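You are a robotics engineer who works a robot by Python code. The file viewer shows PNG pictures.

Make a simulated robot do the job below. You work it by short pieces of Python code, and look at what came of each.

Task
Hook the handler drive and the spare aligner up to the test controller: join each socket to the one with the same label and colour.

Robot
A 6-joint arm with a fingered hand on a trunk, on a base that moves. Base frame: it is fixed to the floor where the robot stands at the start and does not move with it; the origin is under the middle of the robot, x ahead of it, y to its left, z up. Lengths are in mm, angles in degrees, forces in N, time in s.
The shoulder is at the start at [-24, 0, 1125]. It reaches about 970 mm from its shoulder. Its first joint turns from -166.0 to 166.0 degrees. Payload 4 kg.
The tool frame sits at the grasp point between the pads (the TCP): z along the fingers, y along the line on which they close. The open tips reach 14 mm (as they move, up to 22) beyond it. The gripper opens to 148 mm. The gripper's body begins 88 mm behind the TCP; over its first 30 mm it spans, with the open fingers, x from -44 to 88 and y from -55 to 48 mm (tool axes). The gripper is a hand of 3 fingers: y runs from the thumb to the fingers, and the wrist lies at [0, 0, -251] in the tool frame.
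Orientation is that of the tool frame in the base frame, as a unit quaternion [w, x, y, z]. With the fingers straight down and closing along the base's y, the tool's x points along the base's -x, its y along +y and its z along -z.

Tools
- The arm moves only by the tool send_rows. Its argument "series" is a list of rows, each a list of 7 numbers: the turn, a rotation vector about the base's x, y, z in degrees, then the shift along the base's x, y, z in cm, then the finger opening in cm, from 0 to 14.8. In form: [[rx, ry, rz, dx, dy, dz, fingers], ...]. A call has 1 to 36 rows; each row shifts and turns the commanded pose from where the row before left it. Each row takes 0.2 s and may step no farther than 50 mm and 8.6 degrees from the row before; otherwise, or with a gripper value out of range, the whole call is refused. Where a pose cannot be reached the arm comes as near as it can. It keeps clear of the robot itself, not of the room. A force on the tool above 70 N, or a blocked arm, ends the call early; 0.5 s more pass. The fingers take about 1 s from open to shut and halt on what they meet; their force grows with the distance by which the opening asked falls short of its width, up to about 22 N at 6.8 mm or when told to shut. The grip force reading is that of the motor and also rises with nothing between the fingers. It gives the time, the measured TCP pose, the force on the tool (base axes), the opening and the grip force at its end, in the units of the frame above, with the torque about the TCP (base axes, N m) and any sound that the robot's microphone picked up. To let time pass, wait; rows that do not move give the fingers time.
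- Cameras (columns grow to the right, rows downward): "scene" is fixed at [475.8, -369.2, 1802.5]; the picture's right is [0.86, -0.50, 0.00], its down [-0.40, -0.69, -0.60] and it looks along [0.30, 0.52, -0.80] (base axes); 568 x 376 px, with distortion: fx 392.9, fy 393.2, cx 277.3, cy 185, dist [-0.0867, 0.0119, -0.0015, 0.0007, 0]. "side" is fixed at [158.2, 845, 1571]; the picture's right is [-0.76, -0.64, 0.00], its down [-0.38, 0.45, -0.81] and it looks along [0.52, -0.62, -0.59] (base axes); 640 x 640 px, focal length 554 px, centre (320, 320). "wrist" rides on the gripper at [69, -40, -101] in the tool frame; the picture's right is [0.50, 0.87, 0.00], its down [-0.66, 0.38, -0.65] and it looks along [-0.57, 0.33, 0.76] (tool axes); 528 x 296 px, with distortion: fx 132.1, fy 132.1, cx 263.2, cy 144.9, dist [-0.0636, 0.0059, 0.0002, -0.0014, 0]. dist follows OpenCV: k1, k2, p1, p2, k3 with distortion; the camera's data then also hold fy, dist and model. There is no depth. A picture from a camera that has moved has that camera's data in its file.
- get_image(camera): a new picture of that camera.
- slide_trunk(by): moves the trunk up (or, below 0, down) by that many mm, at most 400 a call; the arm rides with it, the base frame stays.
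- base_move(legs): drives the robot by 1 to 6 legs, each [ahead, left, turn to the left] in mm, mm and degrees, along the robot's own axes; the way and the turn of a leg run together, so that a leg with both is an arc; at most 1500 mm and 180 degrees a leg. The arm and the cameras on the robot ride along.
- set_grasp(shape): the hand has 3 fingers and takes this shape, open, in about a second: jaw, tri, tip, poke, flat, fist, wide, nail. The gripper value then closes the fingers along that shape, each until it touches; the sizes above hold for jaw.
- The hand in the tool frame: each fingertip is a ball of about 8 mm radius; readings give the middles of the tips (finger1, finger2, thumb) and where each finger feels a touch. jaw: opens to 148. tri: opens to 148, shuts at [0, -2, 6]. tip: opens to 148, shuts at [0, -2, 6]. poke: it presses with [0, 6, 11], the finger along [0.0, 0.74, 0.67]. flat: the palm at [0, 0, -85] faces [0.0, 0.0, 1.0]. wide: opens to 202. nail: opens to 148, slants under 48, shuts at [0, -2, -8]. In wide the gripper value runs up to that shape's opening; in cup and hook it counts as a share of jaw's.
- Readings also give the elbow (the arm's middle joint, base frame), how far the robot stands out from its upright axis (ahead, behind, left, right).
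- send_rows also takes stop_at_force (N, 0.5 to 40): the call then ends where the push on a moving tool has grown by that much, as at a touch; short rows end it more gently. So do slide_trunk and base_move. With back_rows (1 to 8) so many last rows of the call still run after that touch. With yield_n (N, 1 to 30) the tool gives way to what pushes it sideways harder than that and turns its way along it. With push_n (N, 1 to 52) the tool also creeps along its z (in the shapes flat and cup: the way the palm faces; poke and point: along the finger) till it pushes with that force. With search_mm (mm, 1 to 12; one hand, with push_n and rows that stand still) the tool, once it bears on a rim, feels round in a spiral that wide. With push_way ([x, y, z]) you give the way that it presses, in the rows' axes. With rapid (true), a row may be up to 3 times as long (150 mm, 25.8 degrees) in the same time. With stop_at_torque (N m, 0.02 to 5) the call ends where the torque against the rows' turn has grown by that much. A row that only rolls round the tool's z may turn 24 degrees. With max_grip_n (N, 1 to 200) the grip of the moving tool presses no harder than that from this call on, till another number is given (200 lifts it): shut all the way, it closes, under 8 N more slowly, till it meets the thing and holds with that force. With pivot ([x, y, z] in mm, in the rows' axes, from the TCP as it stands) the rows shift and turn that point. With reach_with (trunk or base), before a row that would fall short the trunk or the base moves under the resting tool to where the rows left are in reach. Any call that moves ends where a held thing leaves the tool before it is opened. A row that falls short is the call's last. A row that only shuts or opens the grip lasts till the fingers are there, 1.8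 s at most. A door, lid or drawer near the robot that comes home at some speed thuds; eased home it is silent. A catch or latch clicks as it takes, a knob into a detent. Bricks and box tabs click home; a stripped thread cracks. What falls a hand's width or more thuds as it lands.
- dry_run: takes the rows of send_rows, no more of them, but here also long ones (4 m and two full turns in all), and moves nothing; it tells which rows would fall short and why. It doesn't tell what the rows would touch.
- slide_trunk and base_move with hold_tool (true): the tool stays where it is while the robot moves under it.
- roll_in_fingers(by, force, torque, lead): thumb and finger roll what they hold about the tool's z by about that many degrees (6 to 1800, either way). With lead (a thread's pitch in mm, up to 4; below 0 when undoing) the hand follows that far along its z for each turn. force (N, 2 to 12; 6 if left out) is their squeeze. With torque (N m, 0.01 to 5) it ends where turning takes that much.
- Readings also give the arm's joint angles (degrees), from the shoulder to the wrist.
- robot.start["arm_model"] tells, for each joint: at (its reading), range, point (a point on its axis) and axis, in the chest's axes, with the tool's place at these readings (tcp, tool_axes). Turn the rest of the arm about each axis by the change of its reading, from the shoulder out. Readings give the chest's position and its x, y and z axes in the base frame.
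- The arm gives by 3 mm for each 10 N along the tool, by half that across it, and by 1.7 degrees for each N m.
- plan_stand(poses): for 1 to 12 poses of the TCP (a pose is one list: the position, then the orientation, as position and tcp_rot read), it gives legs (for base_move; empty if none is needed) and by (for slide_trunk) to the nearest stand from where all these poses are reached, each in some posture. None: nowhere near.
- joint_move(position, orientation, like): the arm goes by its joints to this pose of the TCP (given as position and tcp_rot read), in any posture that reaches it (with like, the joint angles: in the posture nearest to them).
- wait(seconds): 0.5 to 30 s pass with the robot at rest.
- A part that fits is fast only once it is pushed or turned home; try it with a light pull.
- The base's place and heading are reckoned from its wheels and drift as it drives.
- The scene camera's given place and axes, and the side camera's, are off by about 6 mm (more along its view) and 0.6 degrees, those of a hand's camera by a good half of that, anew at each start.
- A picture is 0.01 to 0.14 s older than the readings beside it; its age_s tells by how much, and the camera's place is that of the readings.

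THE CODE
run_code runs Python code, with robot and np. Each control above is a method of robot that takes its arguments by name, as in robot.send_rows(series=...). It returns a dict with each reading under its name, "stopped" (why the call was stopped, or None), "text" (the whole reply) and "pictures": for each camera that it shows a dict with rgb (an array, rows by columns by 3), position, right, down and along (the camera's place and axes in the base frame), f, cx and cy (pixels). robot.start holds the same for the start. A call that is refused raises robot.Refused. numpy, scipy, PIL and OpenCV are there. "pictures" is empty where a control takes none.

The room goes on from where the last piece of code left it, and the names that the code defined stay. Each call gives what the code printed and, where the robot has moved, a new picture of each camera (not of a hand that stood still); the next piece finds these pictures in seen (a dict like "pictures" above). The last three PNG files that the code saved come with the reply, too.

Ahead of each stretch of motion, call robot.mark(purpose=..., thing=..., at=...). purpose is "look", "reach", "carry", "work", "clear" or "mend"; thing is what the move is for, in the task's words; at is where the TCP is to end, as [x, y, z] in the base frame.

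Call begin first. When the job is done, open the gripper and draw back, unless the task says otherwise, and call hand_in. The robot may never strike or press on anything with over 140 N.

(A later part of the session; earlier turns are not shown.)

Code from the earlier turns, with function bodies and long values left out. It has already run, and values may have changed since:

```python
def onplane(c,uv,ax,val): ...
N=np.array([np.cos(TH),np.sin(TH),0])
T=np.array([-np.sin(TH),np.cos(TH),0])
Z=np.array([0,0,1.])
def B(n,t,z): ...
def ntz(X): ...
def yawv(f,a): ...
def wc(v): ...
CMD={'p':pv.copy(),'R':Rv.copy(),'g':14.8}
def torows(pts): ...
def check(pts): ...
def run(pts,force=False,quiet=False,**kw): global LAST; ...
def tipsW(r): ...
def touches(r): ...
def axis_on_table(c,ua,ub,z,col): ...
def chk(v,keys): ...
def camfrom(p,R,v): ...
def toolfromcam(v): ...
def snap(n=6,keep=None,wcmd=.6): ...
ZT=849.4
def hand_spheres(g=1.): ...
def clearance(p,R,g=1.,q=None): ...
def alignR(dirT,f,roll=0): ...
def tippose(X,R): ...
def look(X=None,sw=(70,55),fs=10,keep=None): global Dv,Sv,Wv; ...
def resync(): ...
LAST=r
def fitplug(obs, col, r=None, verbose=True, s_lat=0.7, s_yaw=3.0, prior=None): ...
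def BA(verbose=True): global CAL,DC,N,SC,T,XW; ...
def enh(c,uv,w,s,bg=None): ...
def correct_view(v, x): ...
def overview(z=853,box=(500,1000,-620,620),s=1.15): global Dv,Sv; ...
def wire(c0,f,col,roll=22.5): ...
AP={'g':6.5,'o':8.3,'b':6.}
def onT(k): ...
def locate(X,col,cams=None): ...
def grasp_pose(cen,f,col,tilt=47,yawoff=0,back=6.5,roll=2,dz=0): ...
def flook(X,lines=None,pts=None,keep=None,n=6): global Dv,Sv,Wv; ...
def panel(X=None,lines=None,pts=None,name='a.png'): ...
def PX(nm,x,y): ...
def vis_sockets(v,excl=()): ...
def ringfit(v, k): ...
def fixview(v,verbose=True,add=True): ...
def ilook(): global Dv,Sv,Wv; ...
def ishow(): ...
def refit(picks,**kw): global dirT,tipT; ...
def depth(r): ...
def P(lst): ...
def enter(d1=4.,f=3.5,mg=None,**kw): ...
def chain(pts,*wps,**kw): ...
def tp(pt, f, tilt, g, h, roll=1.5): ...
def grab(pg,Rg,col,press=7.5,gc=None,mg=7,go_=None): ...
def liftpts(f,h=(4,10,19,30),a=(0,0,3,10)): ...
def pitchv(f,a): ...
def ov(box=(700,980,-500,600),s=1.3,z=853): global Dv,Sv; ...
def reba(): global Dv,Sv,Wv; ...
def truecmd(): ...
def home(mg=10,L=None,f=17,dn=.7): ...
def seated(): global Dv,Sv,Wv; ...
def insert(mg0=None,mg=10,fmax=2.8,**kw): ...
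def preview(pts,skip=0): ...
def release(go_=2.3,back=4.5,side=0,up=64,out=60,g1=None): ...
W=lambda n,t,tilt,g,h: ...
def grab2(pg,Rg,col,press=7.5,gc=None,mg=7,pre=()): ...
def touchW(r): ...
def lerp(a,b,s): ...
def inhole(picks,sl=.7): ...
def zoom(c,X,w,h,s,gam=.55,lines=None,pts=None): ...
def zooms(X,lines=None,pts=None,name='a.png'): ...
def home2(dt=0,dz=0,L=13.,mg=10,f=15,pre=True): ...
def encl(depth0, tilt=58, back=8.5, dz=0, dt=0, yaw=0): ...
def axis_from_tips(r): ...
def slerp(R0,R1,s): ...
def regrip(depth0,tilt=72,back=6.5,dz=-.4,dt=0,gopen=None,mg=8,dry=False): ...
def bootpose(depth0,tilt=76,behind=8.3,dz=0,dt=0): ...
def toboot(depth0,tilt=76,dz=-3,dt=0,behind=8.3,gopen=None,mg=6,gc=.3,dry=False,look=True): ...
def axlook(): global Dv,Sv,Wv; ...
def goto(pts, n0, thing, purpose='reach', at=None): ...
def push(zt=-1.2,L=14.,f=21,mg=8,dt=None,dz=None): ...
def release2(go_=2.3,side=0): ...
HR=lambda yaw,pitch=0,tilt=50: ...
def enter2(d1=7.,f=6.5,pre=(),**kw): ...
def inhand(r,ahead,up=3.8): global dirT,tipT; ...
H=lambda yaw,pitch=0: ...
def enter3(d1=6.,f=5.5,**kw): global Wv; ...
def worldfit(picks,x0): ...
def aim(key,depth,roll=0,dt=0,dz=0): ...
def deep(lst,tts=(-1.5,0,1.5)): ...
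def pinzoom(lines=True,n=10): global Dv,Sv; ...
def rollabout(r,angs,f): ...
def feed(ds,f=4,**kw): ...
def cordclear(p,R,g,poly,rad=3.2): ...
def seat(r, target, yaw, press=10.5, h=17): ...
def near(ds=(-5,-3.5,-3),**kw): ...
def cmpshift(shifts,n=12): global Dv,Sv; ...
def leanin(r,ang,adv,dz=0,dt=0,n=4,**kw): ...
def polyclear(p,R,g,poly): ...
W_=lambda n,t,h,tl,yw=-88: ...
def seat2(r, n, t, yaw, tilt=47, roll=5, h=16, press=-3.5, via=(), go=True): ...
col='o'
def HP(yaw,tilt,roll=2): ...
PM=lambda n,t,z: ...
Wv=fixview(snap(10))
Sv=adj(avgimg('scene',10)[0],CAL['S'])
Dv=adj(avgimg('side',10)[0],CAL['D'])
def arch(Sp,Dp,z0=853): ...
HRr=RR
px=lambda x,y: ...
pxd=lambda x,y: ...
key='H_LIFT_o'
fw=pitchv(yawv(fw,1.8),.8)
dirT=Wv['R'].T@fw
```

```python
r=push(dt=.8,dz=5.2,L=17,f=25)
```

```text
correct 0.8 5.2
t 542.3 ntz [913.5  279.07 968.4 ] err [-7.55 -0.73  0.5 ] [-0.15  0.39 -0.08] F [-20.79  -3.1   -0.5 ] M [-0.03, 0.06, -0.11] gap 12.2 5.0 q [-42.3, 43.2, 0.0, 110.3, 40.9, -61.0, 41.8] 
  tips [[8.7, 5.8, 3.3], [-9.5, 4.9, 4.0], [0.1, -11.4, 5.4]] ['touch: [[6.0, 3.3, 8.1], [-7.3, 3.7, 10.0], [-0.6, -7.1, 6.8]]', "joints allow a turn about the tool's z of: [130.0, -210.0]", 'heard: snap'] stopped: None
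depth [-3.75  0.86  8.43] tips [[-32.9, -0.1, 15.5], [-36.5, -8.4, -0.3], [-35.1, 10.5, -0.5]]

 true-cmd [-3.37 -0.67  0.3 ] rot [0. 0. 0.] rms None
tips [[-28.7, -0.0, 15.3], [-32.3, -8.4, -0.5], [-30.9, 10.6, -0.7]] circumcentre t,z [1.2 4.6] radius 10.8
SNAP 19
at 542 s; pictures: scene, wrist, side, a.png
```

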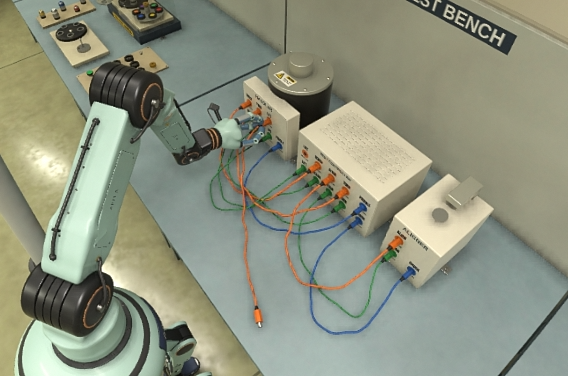

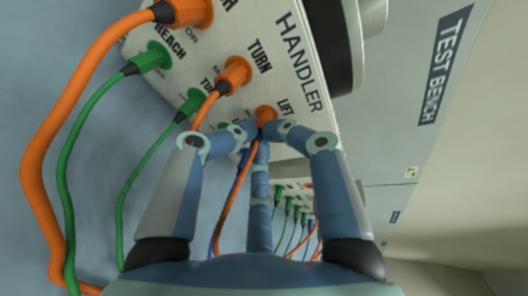

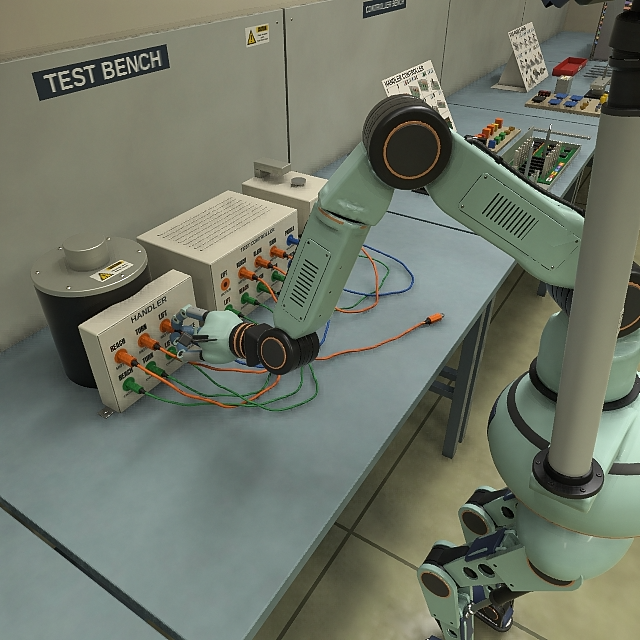

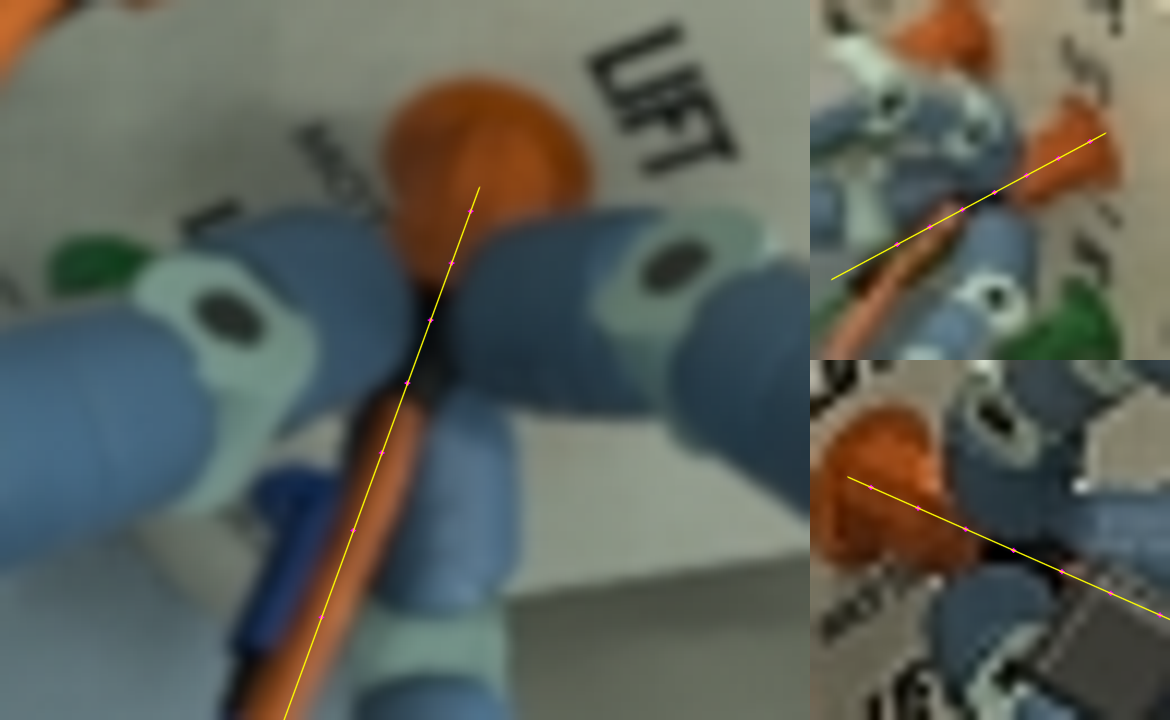

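```python
ov((500,980,-320,420),s=1.4)
cen=locate(B(577,-140,857),'o'); fp=yawv(N,-112); panel(cen,lines=wire(cen,fp,'o'),name='b.png')
```

```text
[ 592.04 -145.84  858.  ] [ 590.11 -153.07  858.  ]
at 542 s; pictures: c.png, b.png
```

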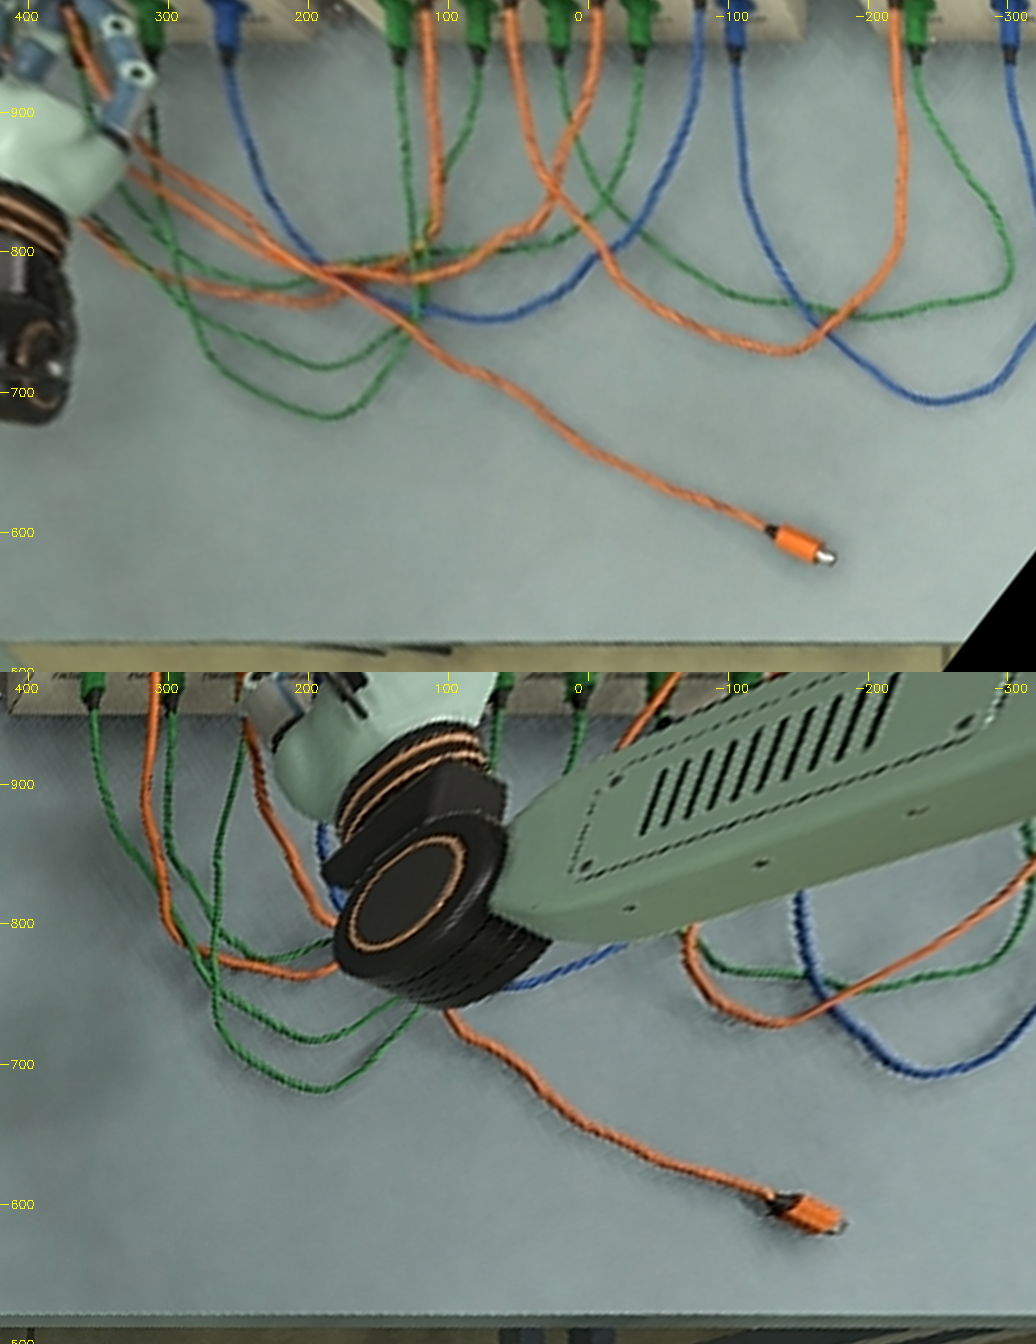

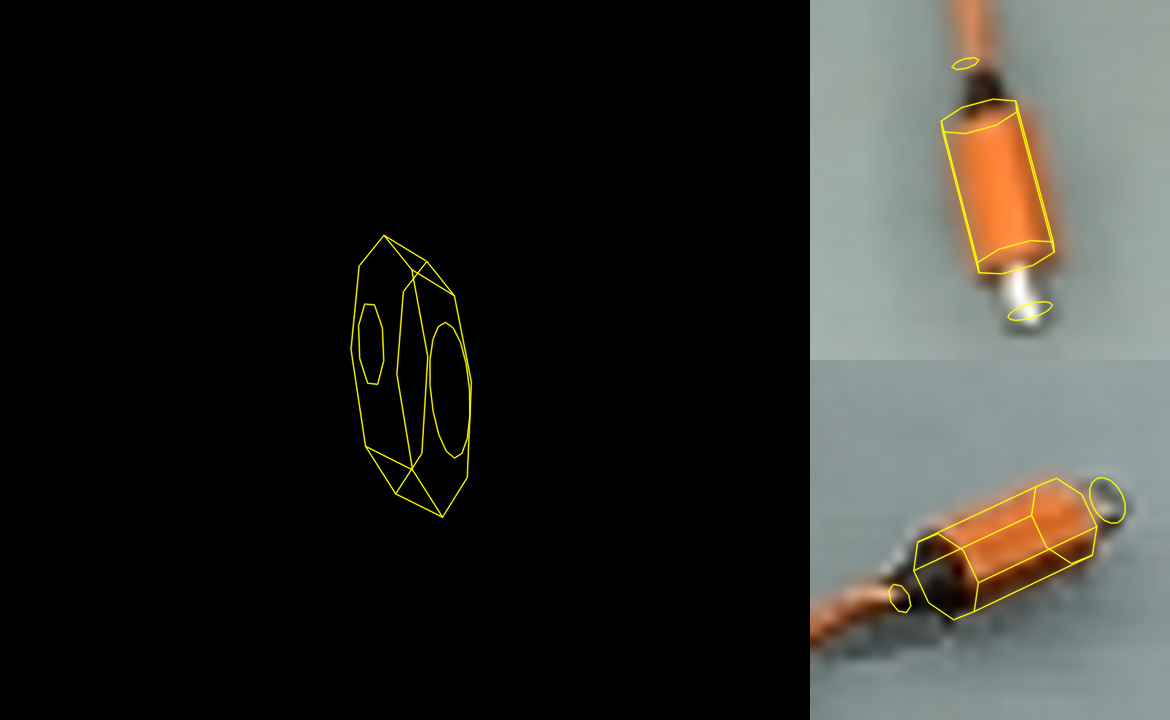

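```python
pk=P([('S',52.7,981,72,.3),('S',0,1027,322,.3),('D',52.7,897,592,.3),('D',0,1108,505,.3)])
Xs=[onplane({'S':Sv,'D':Dv}[k_[0]],k_[2],2,ZT+7.8) for k_ in pk]; print(ntz(np.array(Xs)))
d_=Xs[1]-Xs[0]; yaw=np.degrees(np.arctan2(d_@T,d_@N)); d2=Xs[3]-Xs[2]; print(yaw,np.degrees(np.arctan2(d2@T,d2@N)),np.linalg.norm(d_))
fp=yawv(N,yaw+.7); cen=np.mean(Xs[:2],0)*.7+np.mean(Xs[2:],0)*.3; cen[2]=ZT+AP['o']; print(ntz(cen)); panel(cen,lines=wire(cen,fp,'o'),name='b.png')
pg,Rg=grasp_pose(cen,fp,'o',tilt=46,back=6,roll=4.5)
pts=release2(2.3); n0=len(pts)
pts=chain(pts,(B(865,225,1035),HR(-14,0,66),2.6),(B(790,70,1030),HR(-55,0,56),2.6),(B(660,-90,960),HR(-98,0,49),2.6),(pg+Z*40-fp*8,Rg,2.6),(pg+Z*19,Rg,2.6),step=42,astep=7.5); preview(pts)
ok,Q,dq=check(pts); print(Q.round(0))
print(robot.dry_run(series=torows(pts+[(pg-Z*9,Rg,1.3)]))['text'])
```

```text
[[ 602.5  -128.4   857.2 ]
 [ 579.49 -175.27  857.2 ]
 [ 602.11 -126.36  857.2 ]
 [ 580.48 -172.35  857.2 ]]
-116.13954155923723 -115.18927563901849 52.209475117429356
[ 591.08 -151.09  857.2 ]
rows 26 ok True dq 9 qmin [-46.  23. 110.  41. -66.  23.] qmax [ -9.  43. 131. 124. -52.  54.] box (18.9, 'H', 5) end ((229.2, 'C', 4), (17.7, 9)) table (17.7, 9)
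[[-42.  43. 110.  41. -62.  42.]
 [-42.  43. 111.  41. -62.  42.]
 [-43.  42. 111.  41. -62.  42.]
 [-43.  40. 113.  42. -61.  41.]
 [-45.  36. 116.  44. -61.  40.]
 [-45.  35. 116.  47. -60.  39.]
 [-45.  32. 117.  54. -58.  35.]
 [-45.  29. 117.  63. -56.  31.]
 [-46.  27. 117.  71. -56.  28.]
 [-45.  27. 118.  77. -57.  27.]
 [-45.  26. 118.  84. -59.  26.]
 [-44.  25. 118.  89. -60.  25.]
 [-43.  24. 118.  95. -62.  24.]
 [-41.  24. 117. 100. -63.  23.]
 [-40.  23. 117. 105. -64.  23.]
 [-38.  23. 118. 108. -65.  25.]
 [-36.  23. 120. 111. -66.  28.]
 [-33.  23. 121. 114. -65.  31.]
 [-30.  24. 122. 117. -65.  33.]
 [-27.  24. 123. 119. -64.  35.]
 [-24.  24. 124. 122. -63.  36.]
 [-20.  25. 126. 123. -62.  39.]
 [-17.  26. 128. 124. -59.  43.]
 [-13.  27. 130. 124. -56.  48.]
 [-10.  29. 131. 122. -53.  53.]
 [ -9.  31. 131. 121. -52.  54.]]
every row is in reach
fingertips at the last pose, as now bent (base frame): [[603.0, -76.0, 868.0], [599.0, -63.0, 854.0], [618.0, -70.0, 855.0]]
at 542 s; pictures: scene, wrist, side, b.png
```

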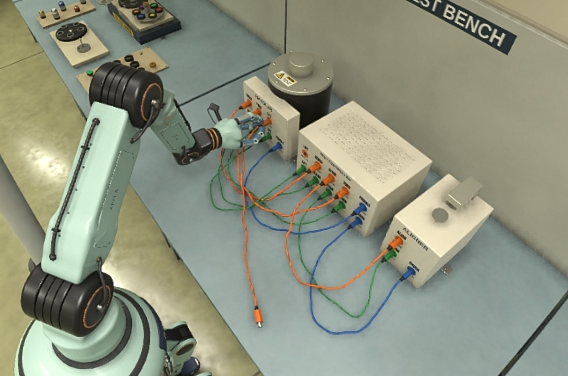

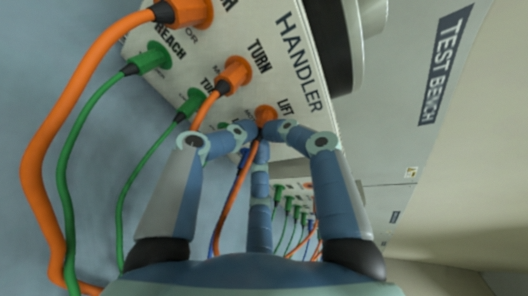

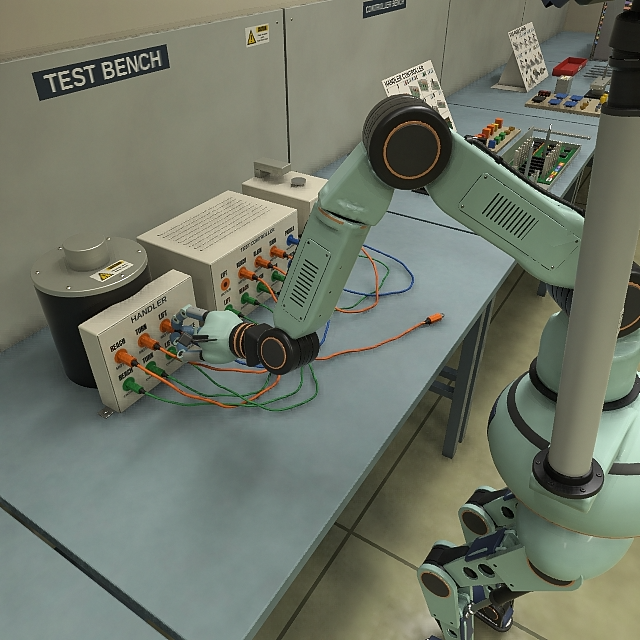

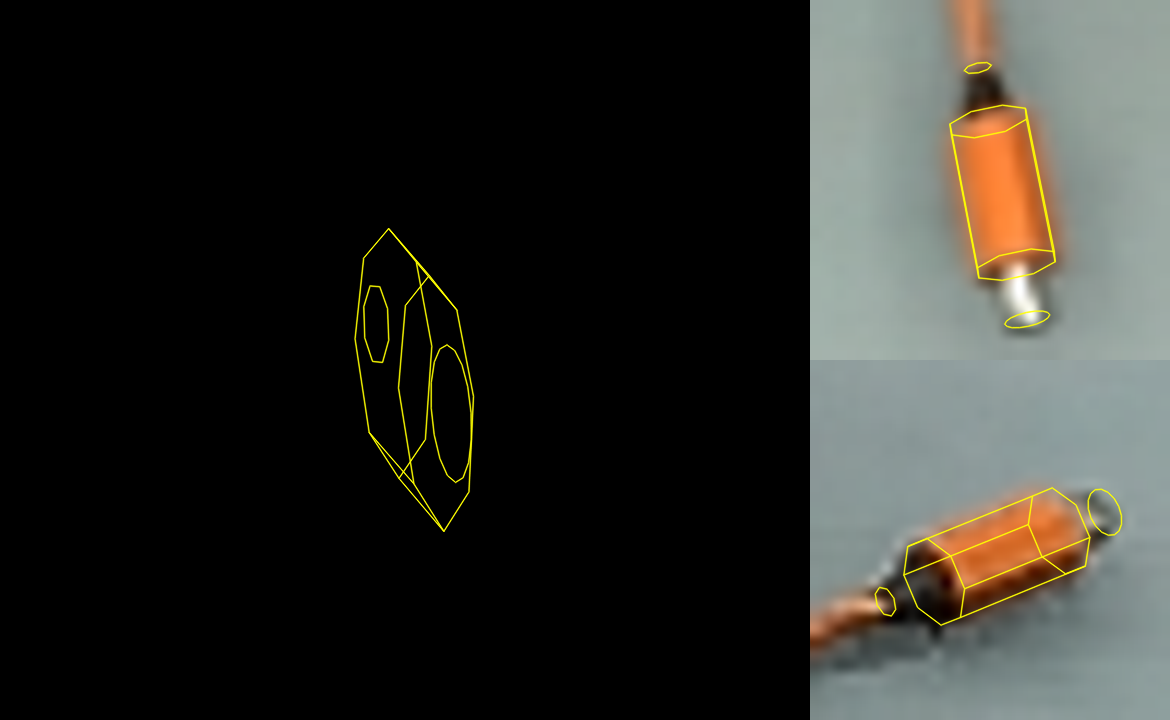

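```python
run(pts[:n0+1],quiet=True); r=goto(pts[n0+1:],0,'free plug of the orange LIFT lead',at=pg)
flook(cen,lines=wire(cen,fp,col))
```

```text
t 548.5 ntz [ 591.94 -147.57  891.2 ] err [-0.43 -1.02  1.22] [-0.18  0.25 -0.14] F [ 0.34 -0.45  0.2 ] M [-0.03, 0.01, 0.02] gap 25.1 0.0 q [-9.3, 30.7, 0.0, 131.2, 121.0, -52.3, 54.2] 
  tips [[17.8, 10.8, 6.2], [-18.3, 10.9, 6.3], [-0.2, -20.1, 6.8]] ["joints allow a turn about the tool's z of: [110.0, -220.0]"] stopped: None
at 548 s; pictures: scene, wrist, side, a.png
```

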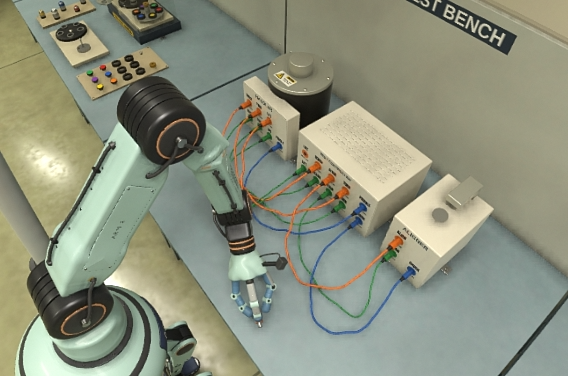

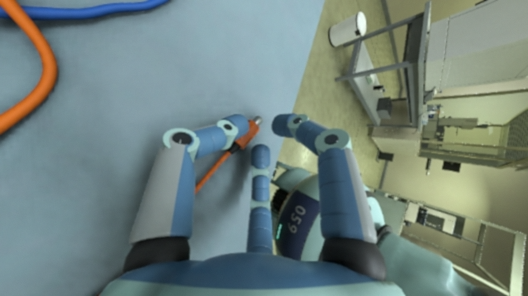

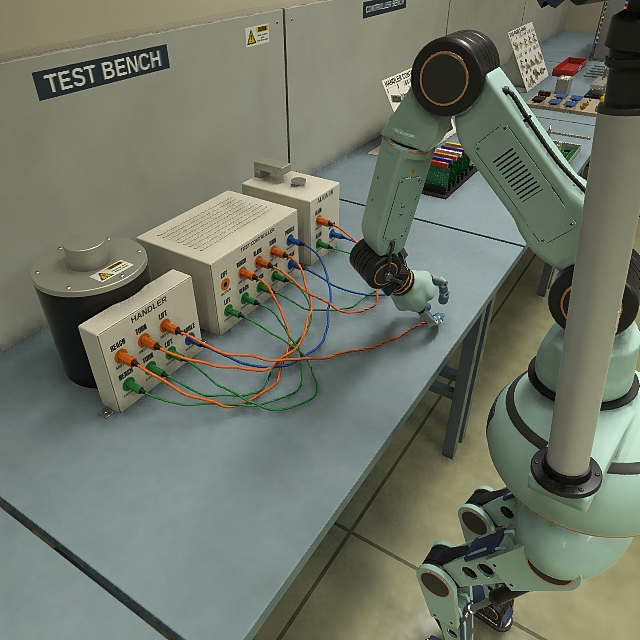

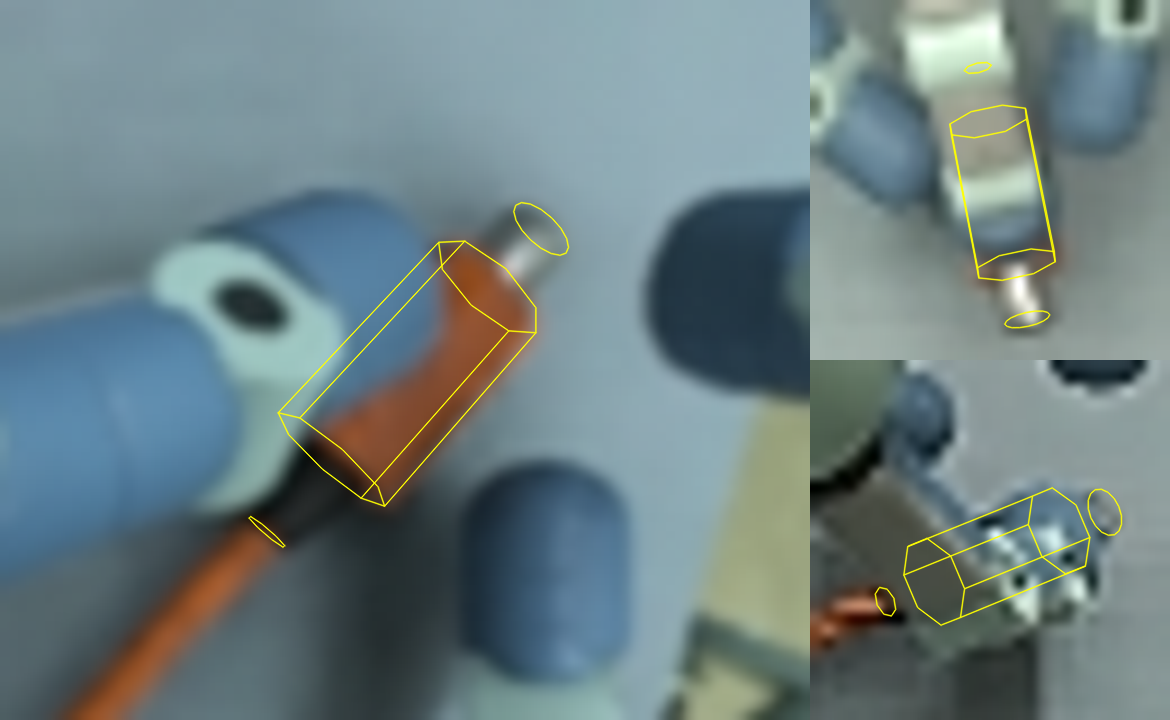

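```python
cen=cen-fp*.3
pg,Rg=grasp_pose(cen,fp,'o',tilt=46,back=6,roll=4.5)
r=grab(pg,Rg,col,press=9); X_=ntz(tipsW(r)); print('top-pinch',X_[0,2]-X_[1:,2].mean()); flook(cen,lines=wire(cen,fp,col))
key='C_LIFT_o'; inhand(r,32,up=2.6); g=CMD['g']
Rt=alignR(dirT,N); pt=tippose(XW[key]-N*14,Rt)
pts=liftpts(fp,h=(6,14,25),a=(0,0,0))
pts=chain(pts,(B(612,-132,945),HRr(-105,47),g),(B(680,-80,1018),HRr(-72,48),g),(B(780,15,1035),HRr(-34,48),g),(B(858,92,1003),HRr(-7,47),g),(pt-N*16+Z*7,Rt,g),(pt,Rt,g),step=28,astep=6.5)
preview(pts); ok,Q,dq=check(pts); print(Q.round(0))
```

```text
t 550.3 ntz [ 594.34 -145.47  867.1 ] err [1.84 0.81 5.12] [-0.59  0.01  0.02] F [ 2.95 -1.3  15.1 ] M [-0.17, -0.1, 0.0] gap 19.2 6.6 q [-9.6, 34.9, 0.0, 129.9, 118.8, -51.2, 57.9] 
  tips [[12.6, 7.2, 3.6], [-12.0, 10.1, 4.7], [0.3, -14.4, 4.8]] ['touch: [[8.0, 8.7, 12.8], [-10.4, 6.0, 6.2], [-3.8, -12.8, 10.0]]', "joints allow a turn about the tool's z of: [110.0, -230.0]"] stopped: None
tips [ 588.41 -156.59  875.14  581.69 -139.18  858.81  606.87 -149.99  859.82] pinch dist 27.4
top-pinch 15.827299225615548
rows 27 ok True dq 9 qmin [-26.   7. 117.  40. -56.  20.] qmax [ -9.  34. 137. 120. -18.  58.] box (19.3, 'C', 6) end ((19.3, 'C', 6), (103.7, 9)) table (-1.5, 9)
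[[ -9.  34. 130. 119. -51.  58.]
 [ -9.  33. 131. 119. -51.  56.]
 [ -9.  31. 131. 120. -52.  55.]
 [-10.  30. 132. 120. -52.  54.]
 [-11.  27. 132. 120. -54.  50.]
 [-13.  23. 133. 120. -55.  46.]
 [-15.  20. 134. 119. -56.  43.]
 [-17.  18. 135. 117. -56.  41.]
 [-19.  16. 135. 114. -56.  38.]
 [-21.  14. 136. 112. -56.  36.]
 [-22.  11. 137. 109. -55.  33.]
 [-23.   9. 137. 107. -54.  30.]
 [-24.   8. 137. 104. -53.  28.]
 [-25.   8. 137. 101. -51.  27.]
 [-26.   8. 137.  97. -49.  25.]
 [-26.   8. 136.  94. -46.  23.]
 [-26.   7. 136.  90. -43.  22.]
 [-26.   7. 135.  86. -40.  21.]
 [-26.   8. 134.  81. -37.  20.]
 [-25.   9. 133.  75. -34.  21.]
 [-24.  11. 132.  68. -31.  23.]
 [-24.  13. 130.  61. -27.  25.]
 [-23.  15. 128.  52. -24.  28.]
 [-22.  18. 125.  45. -22.  31.]
 [-22.  21. 121.  41. -20.  30.]
 [-21.  24. 118.  40. -19.  29.]
 [-21.  25. 117.  40. -18.  29.]]
at 550 s; pictures: scene, wrist, side, a.png
```

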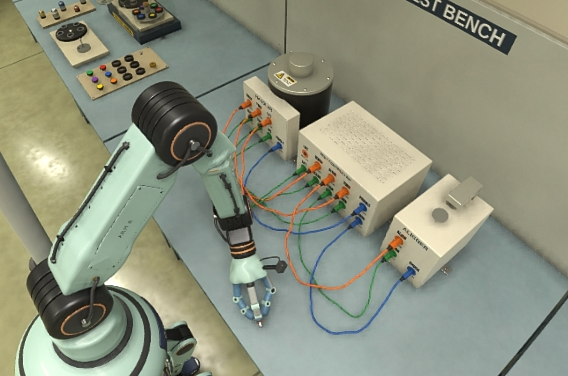

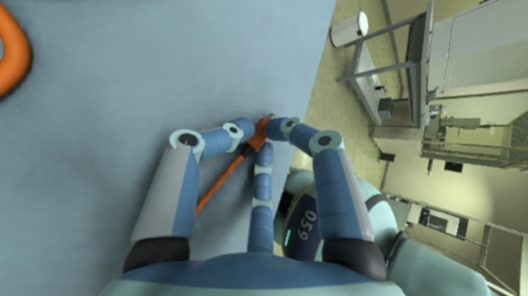

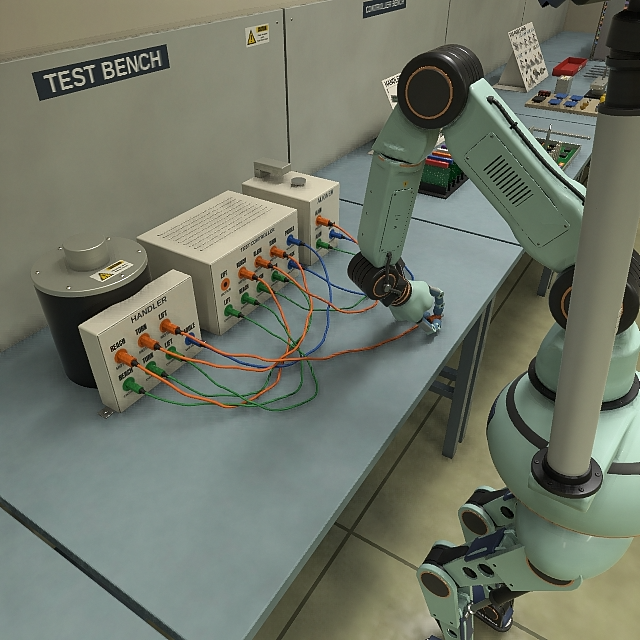

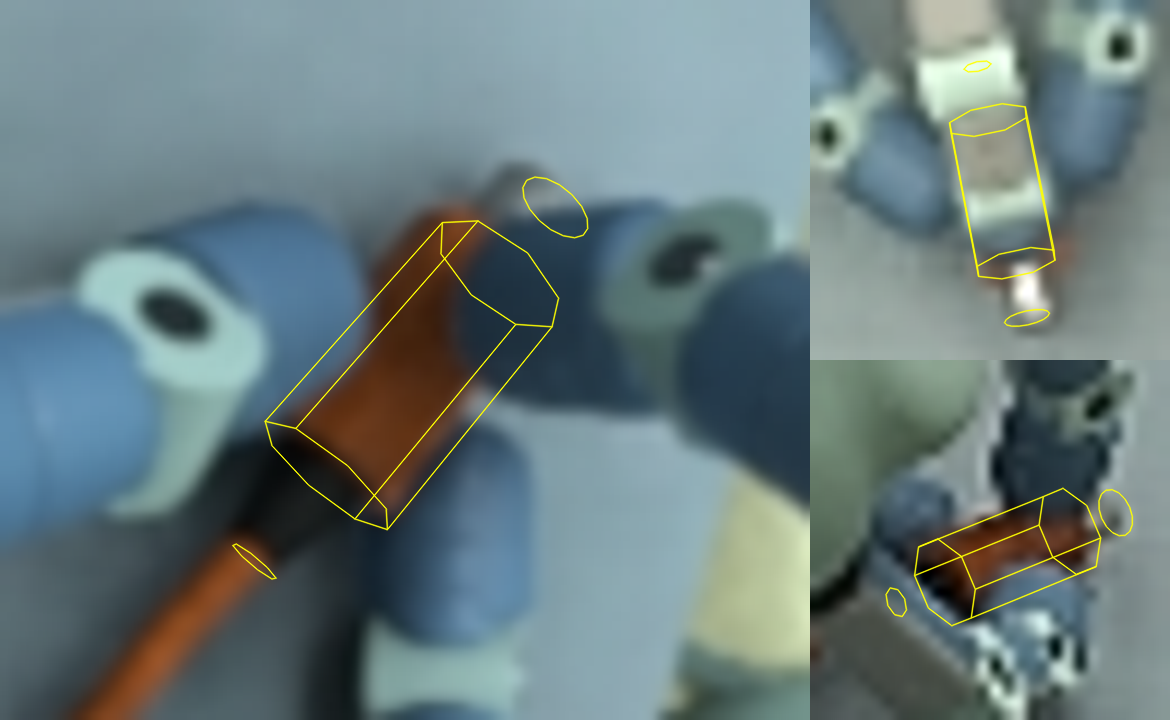

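```python
r=goto(pts,0,'orange plug to controller LIFT','carry'); X_=ntz(tipsW(r)); print('top-pinch',X_[0,2]-X_[1:,2].mean()); ilook()
```

```text
t 556.2 ntz [909.15 113.1  971.3 ] err [ 1.97  1.98 -1.06] [-0.12  0.11 -0.1 ] F [ 0.62  0.12 -0.1 ] M [-0.02, -0.03, 0.01] gap 16.4 3.1 q [-21.3, 25.3, 0.0, 116.3, 41.1, -18.5, 28.3] 
  tips [[9.4, 6.5, 4.2], [-14.1, 9.2, 6.1], [-0.3, -16.1, 6.4]] ['touch: [-, [-11.0, 3.2, 6.1], [-2.4, -10.8, 6.6]]', "joints allow a turn about the tool's z of: [140.0, -200.0]"] stopped: None
top-pinch 15.318009897454886
C_LIFT_o [-0.48  1.17] 13.7 33; 
 true-cmd [ 0.35  0.9  -1.36] rot [ 0.01 -0.03 -0.01] rms 0.28
tip-socket [-13.65   0.87  -1.34] dir [ 1. -0.  0.]
at 556 s; pictures: scene, wrist, side, a.png, b.png
```

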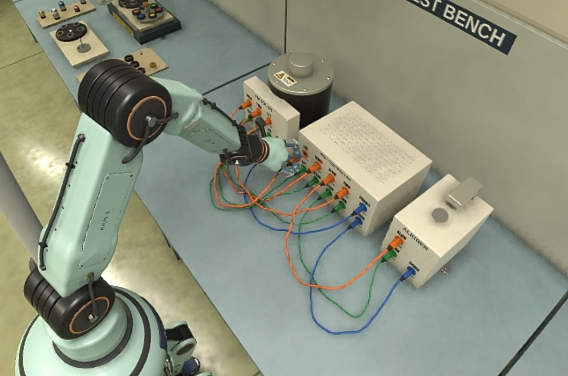

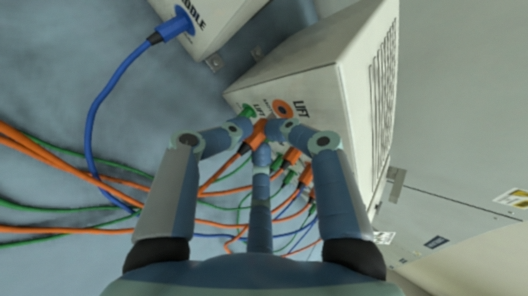

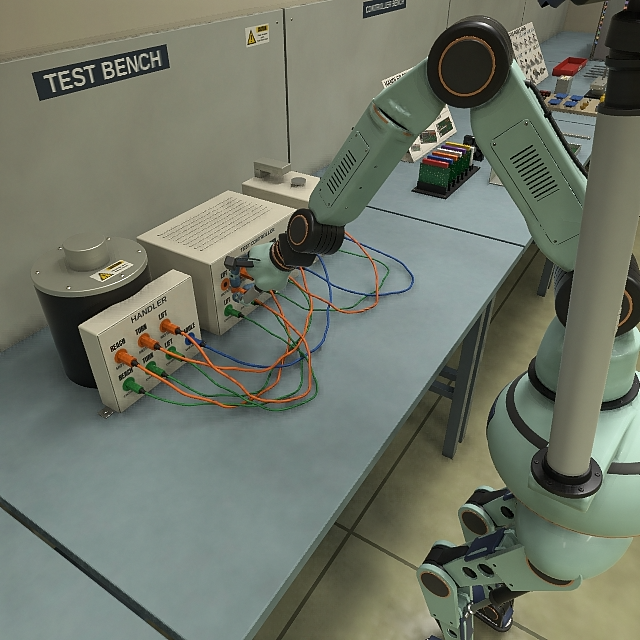

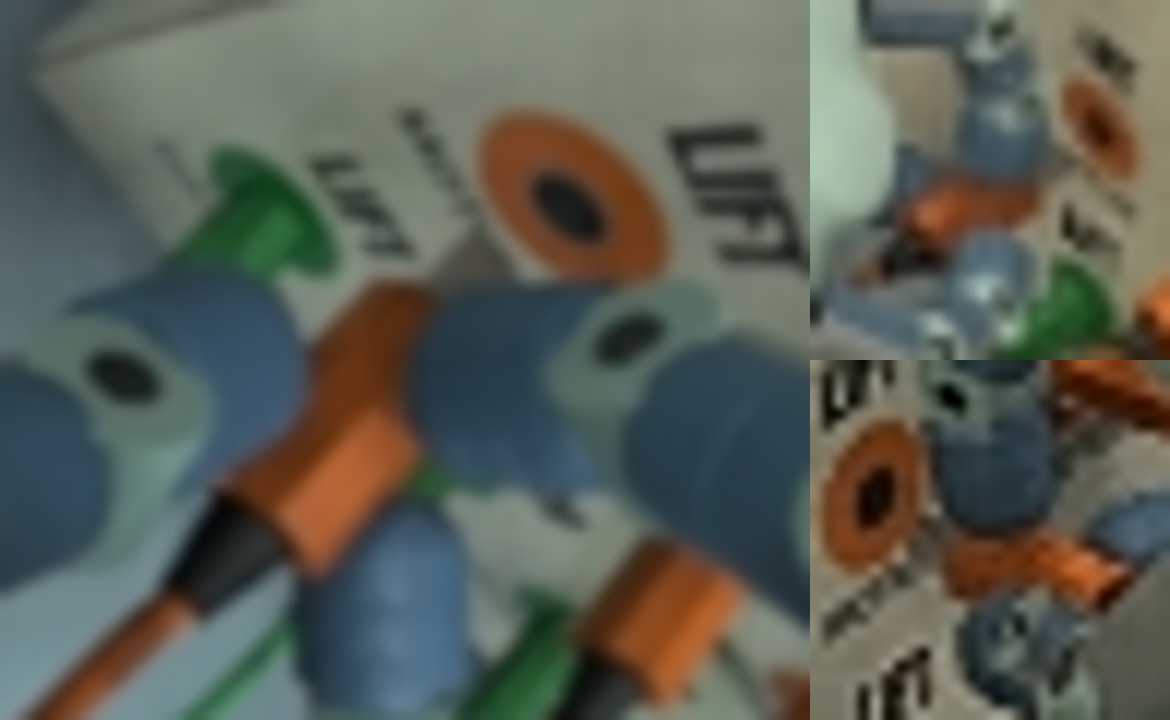

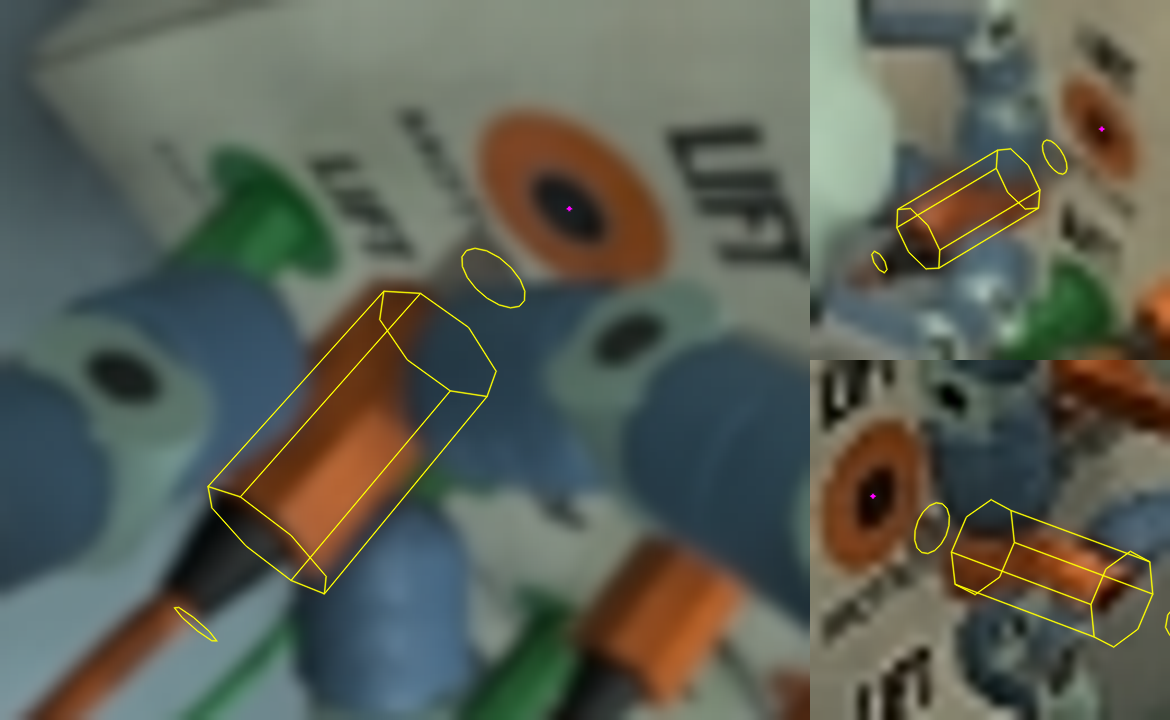

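```python
refit(P([('W',52.7,182,600,.3),('W',41.2,258,522,.4),('W',0,486,262,.3),('S',52.7,880,268,.4),('S',0,1058,162,.6),('D',0,924,535,.5)])); ishow()
```

```text
tip [11.99  7.27 31.76] tilt 43.8 yaw -0.3 pinch behind tip 33.5 lat 0.1 up 3.2 res [ 0.5  0.2 -0.7 -0.5  0.1  0.4  0.4 -0.2 -0.3 -0.8 -0.3  0.2  0.2  0.7 -0. ] 
 world tip [940.12 111.7  959.05] dir [1.   0.01 0.04]
tip-socket [-12.21   1.84  -3.01]
tip-socket [-12.21   1.84  -3.01] dir [1.   0.01 0.04]
at 556 s; pictures: a.png, b.png
```

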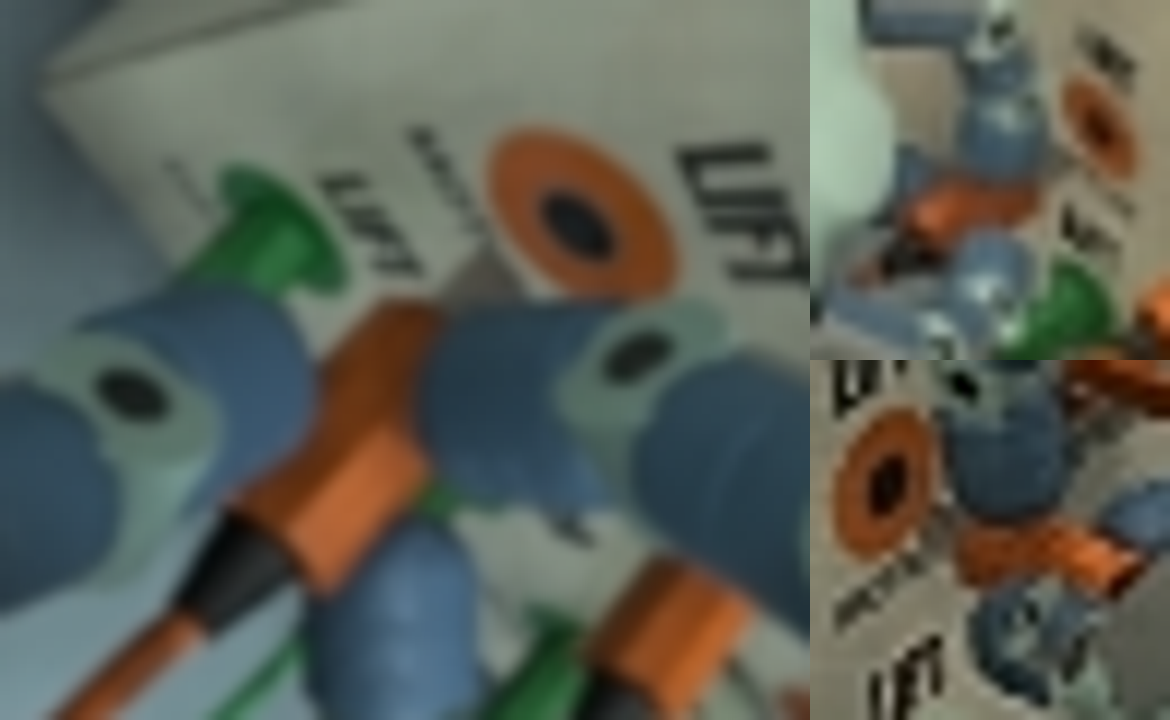

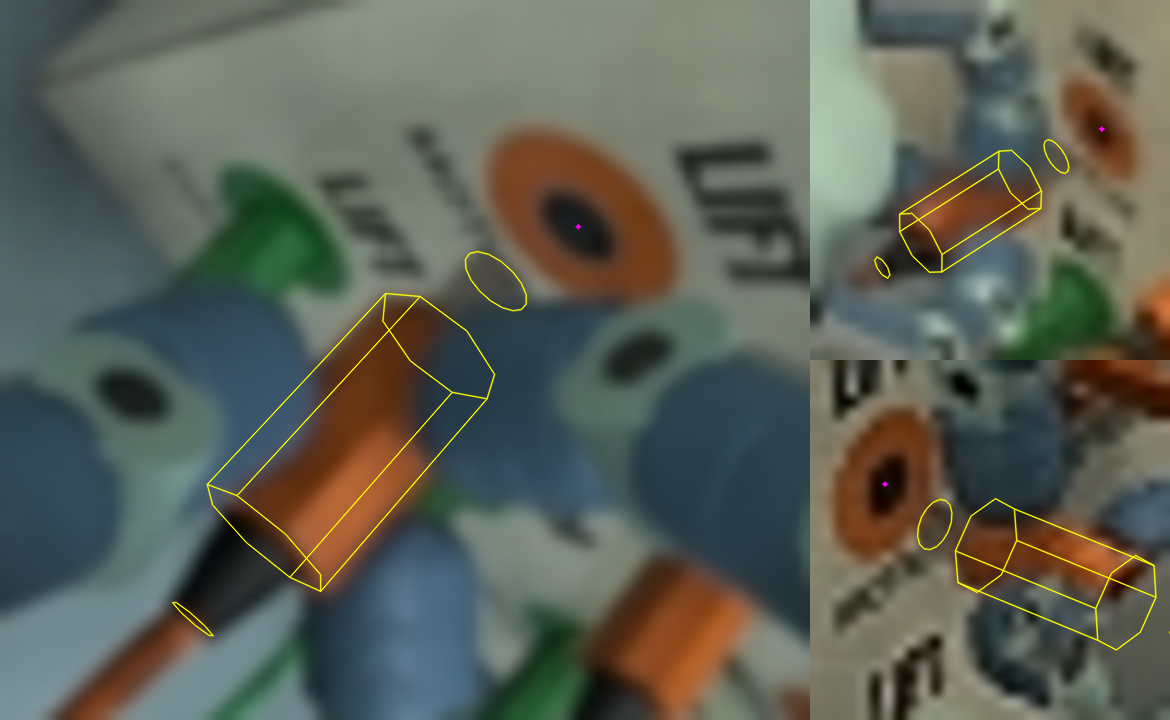

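```python
fw=pitchv(Wv['R']@dirT,-1.5); print(ntz(fw)); dirT=Wv['R'].T@fw
r=near((-7.5,-3.6),dz=-.3)
```

```text
[1.   0.01 0.01]
t 557.2 ntz [917.57 111.18 975.6 ] err [1.28 0.82 1.49] [-0.19  0.05  0.14] F [-0.28  0.14 -0.4 ] M [0.01, 0.06, 0.0] gap 16.8 3.3 q [-20.7, 25.6, 0.0, 114.0, 45.6, -16.3, 23.2] 
  tips [[11.0, 5.3, 4.7], [-14.1, 9.2, 6.1], [-0.3, -16.1, 6.4]] ['touch: [-, [-10.4, 2.8, 6.0], [-3.1, -10.5, 5.7]]', "joints allow a turn about the tool's z of: [150.0, -190.0]"] stopped: None
C_LIFT_o [-0.01 -0.71] 14.0 24; 
 true-cmd [ 0.69 -0.17  1.06] rot [0.   0.01 0.  ] rms 0.16
tip-socket [-2.88 -0.1   0.83] dir [1. 0. 0.]
at 557 s; pictures: scene, wrist, side, b.png, a.png
```

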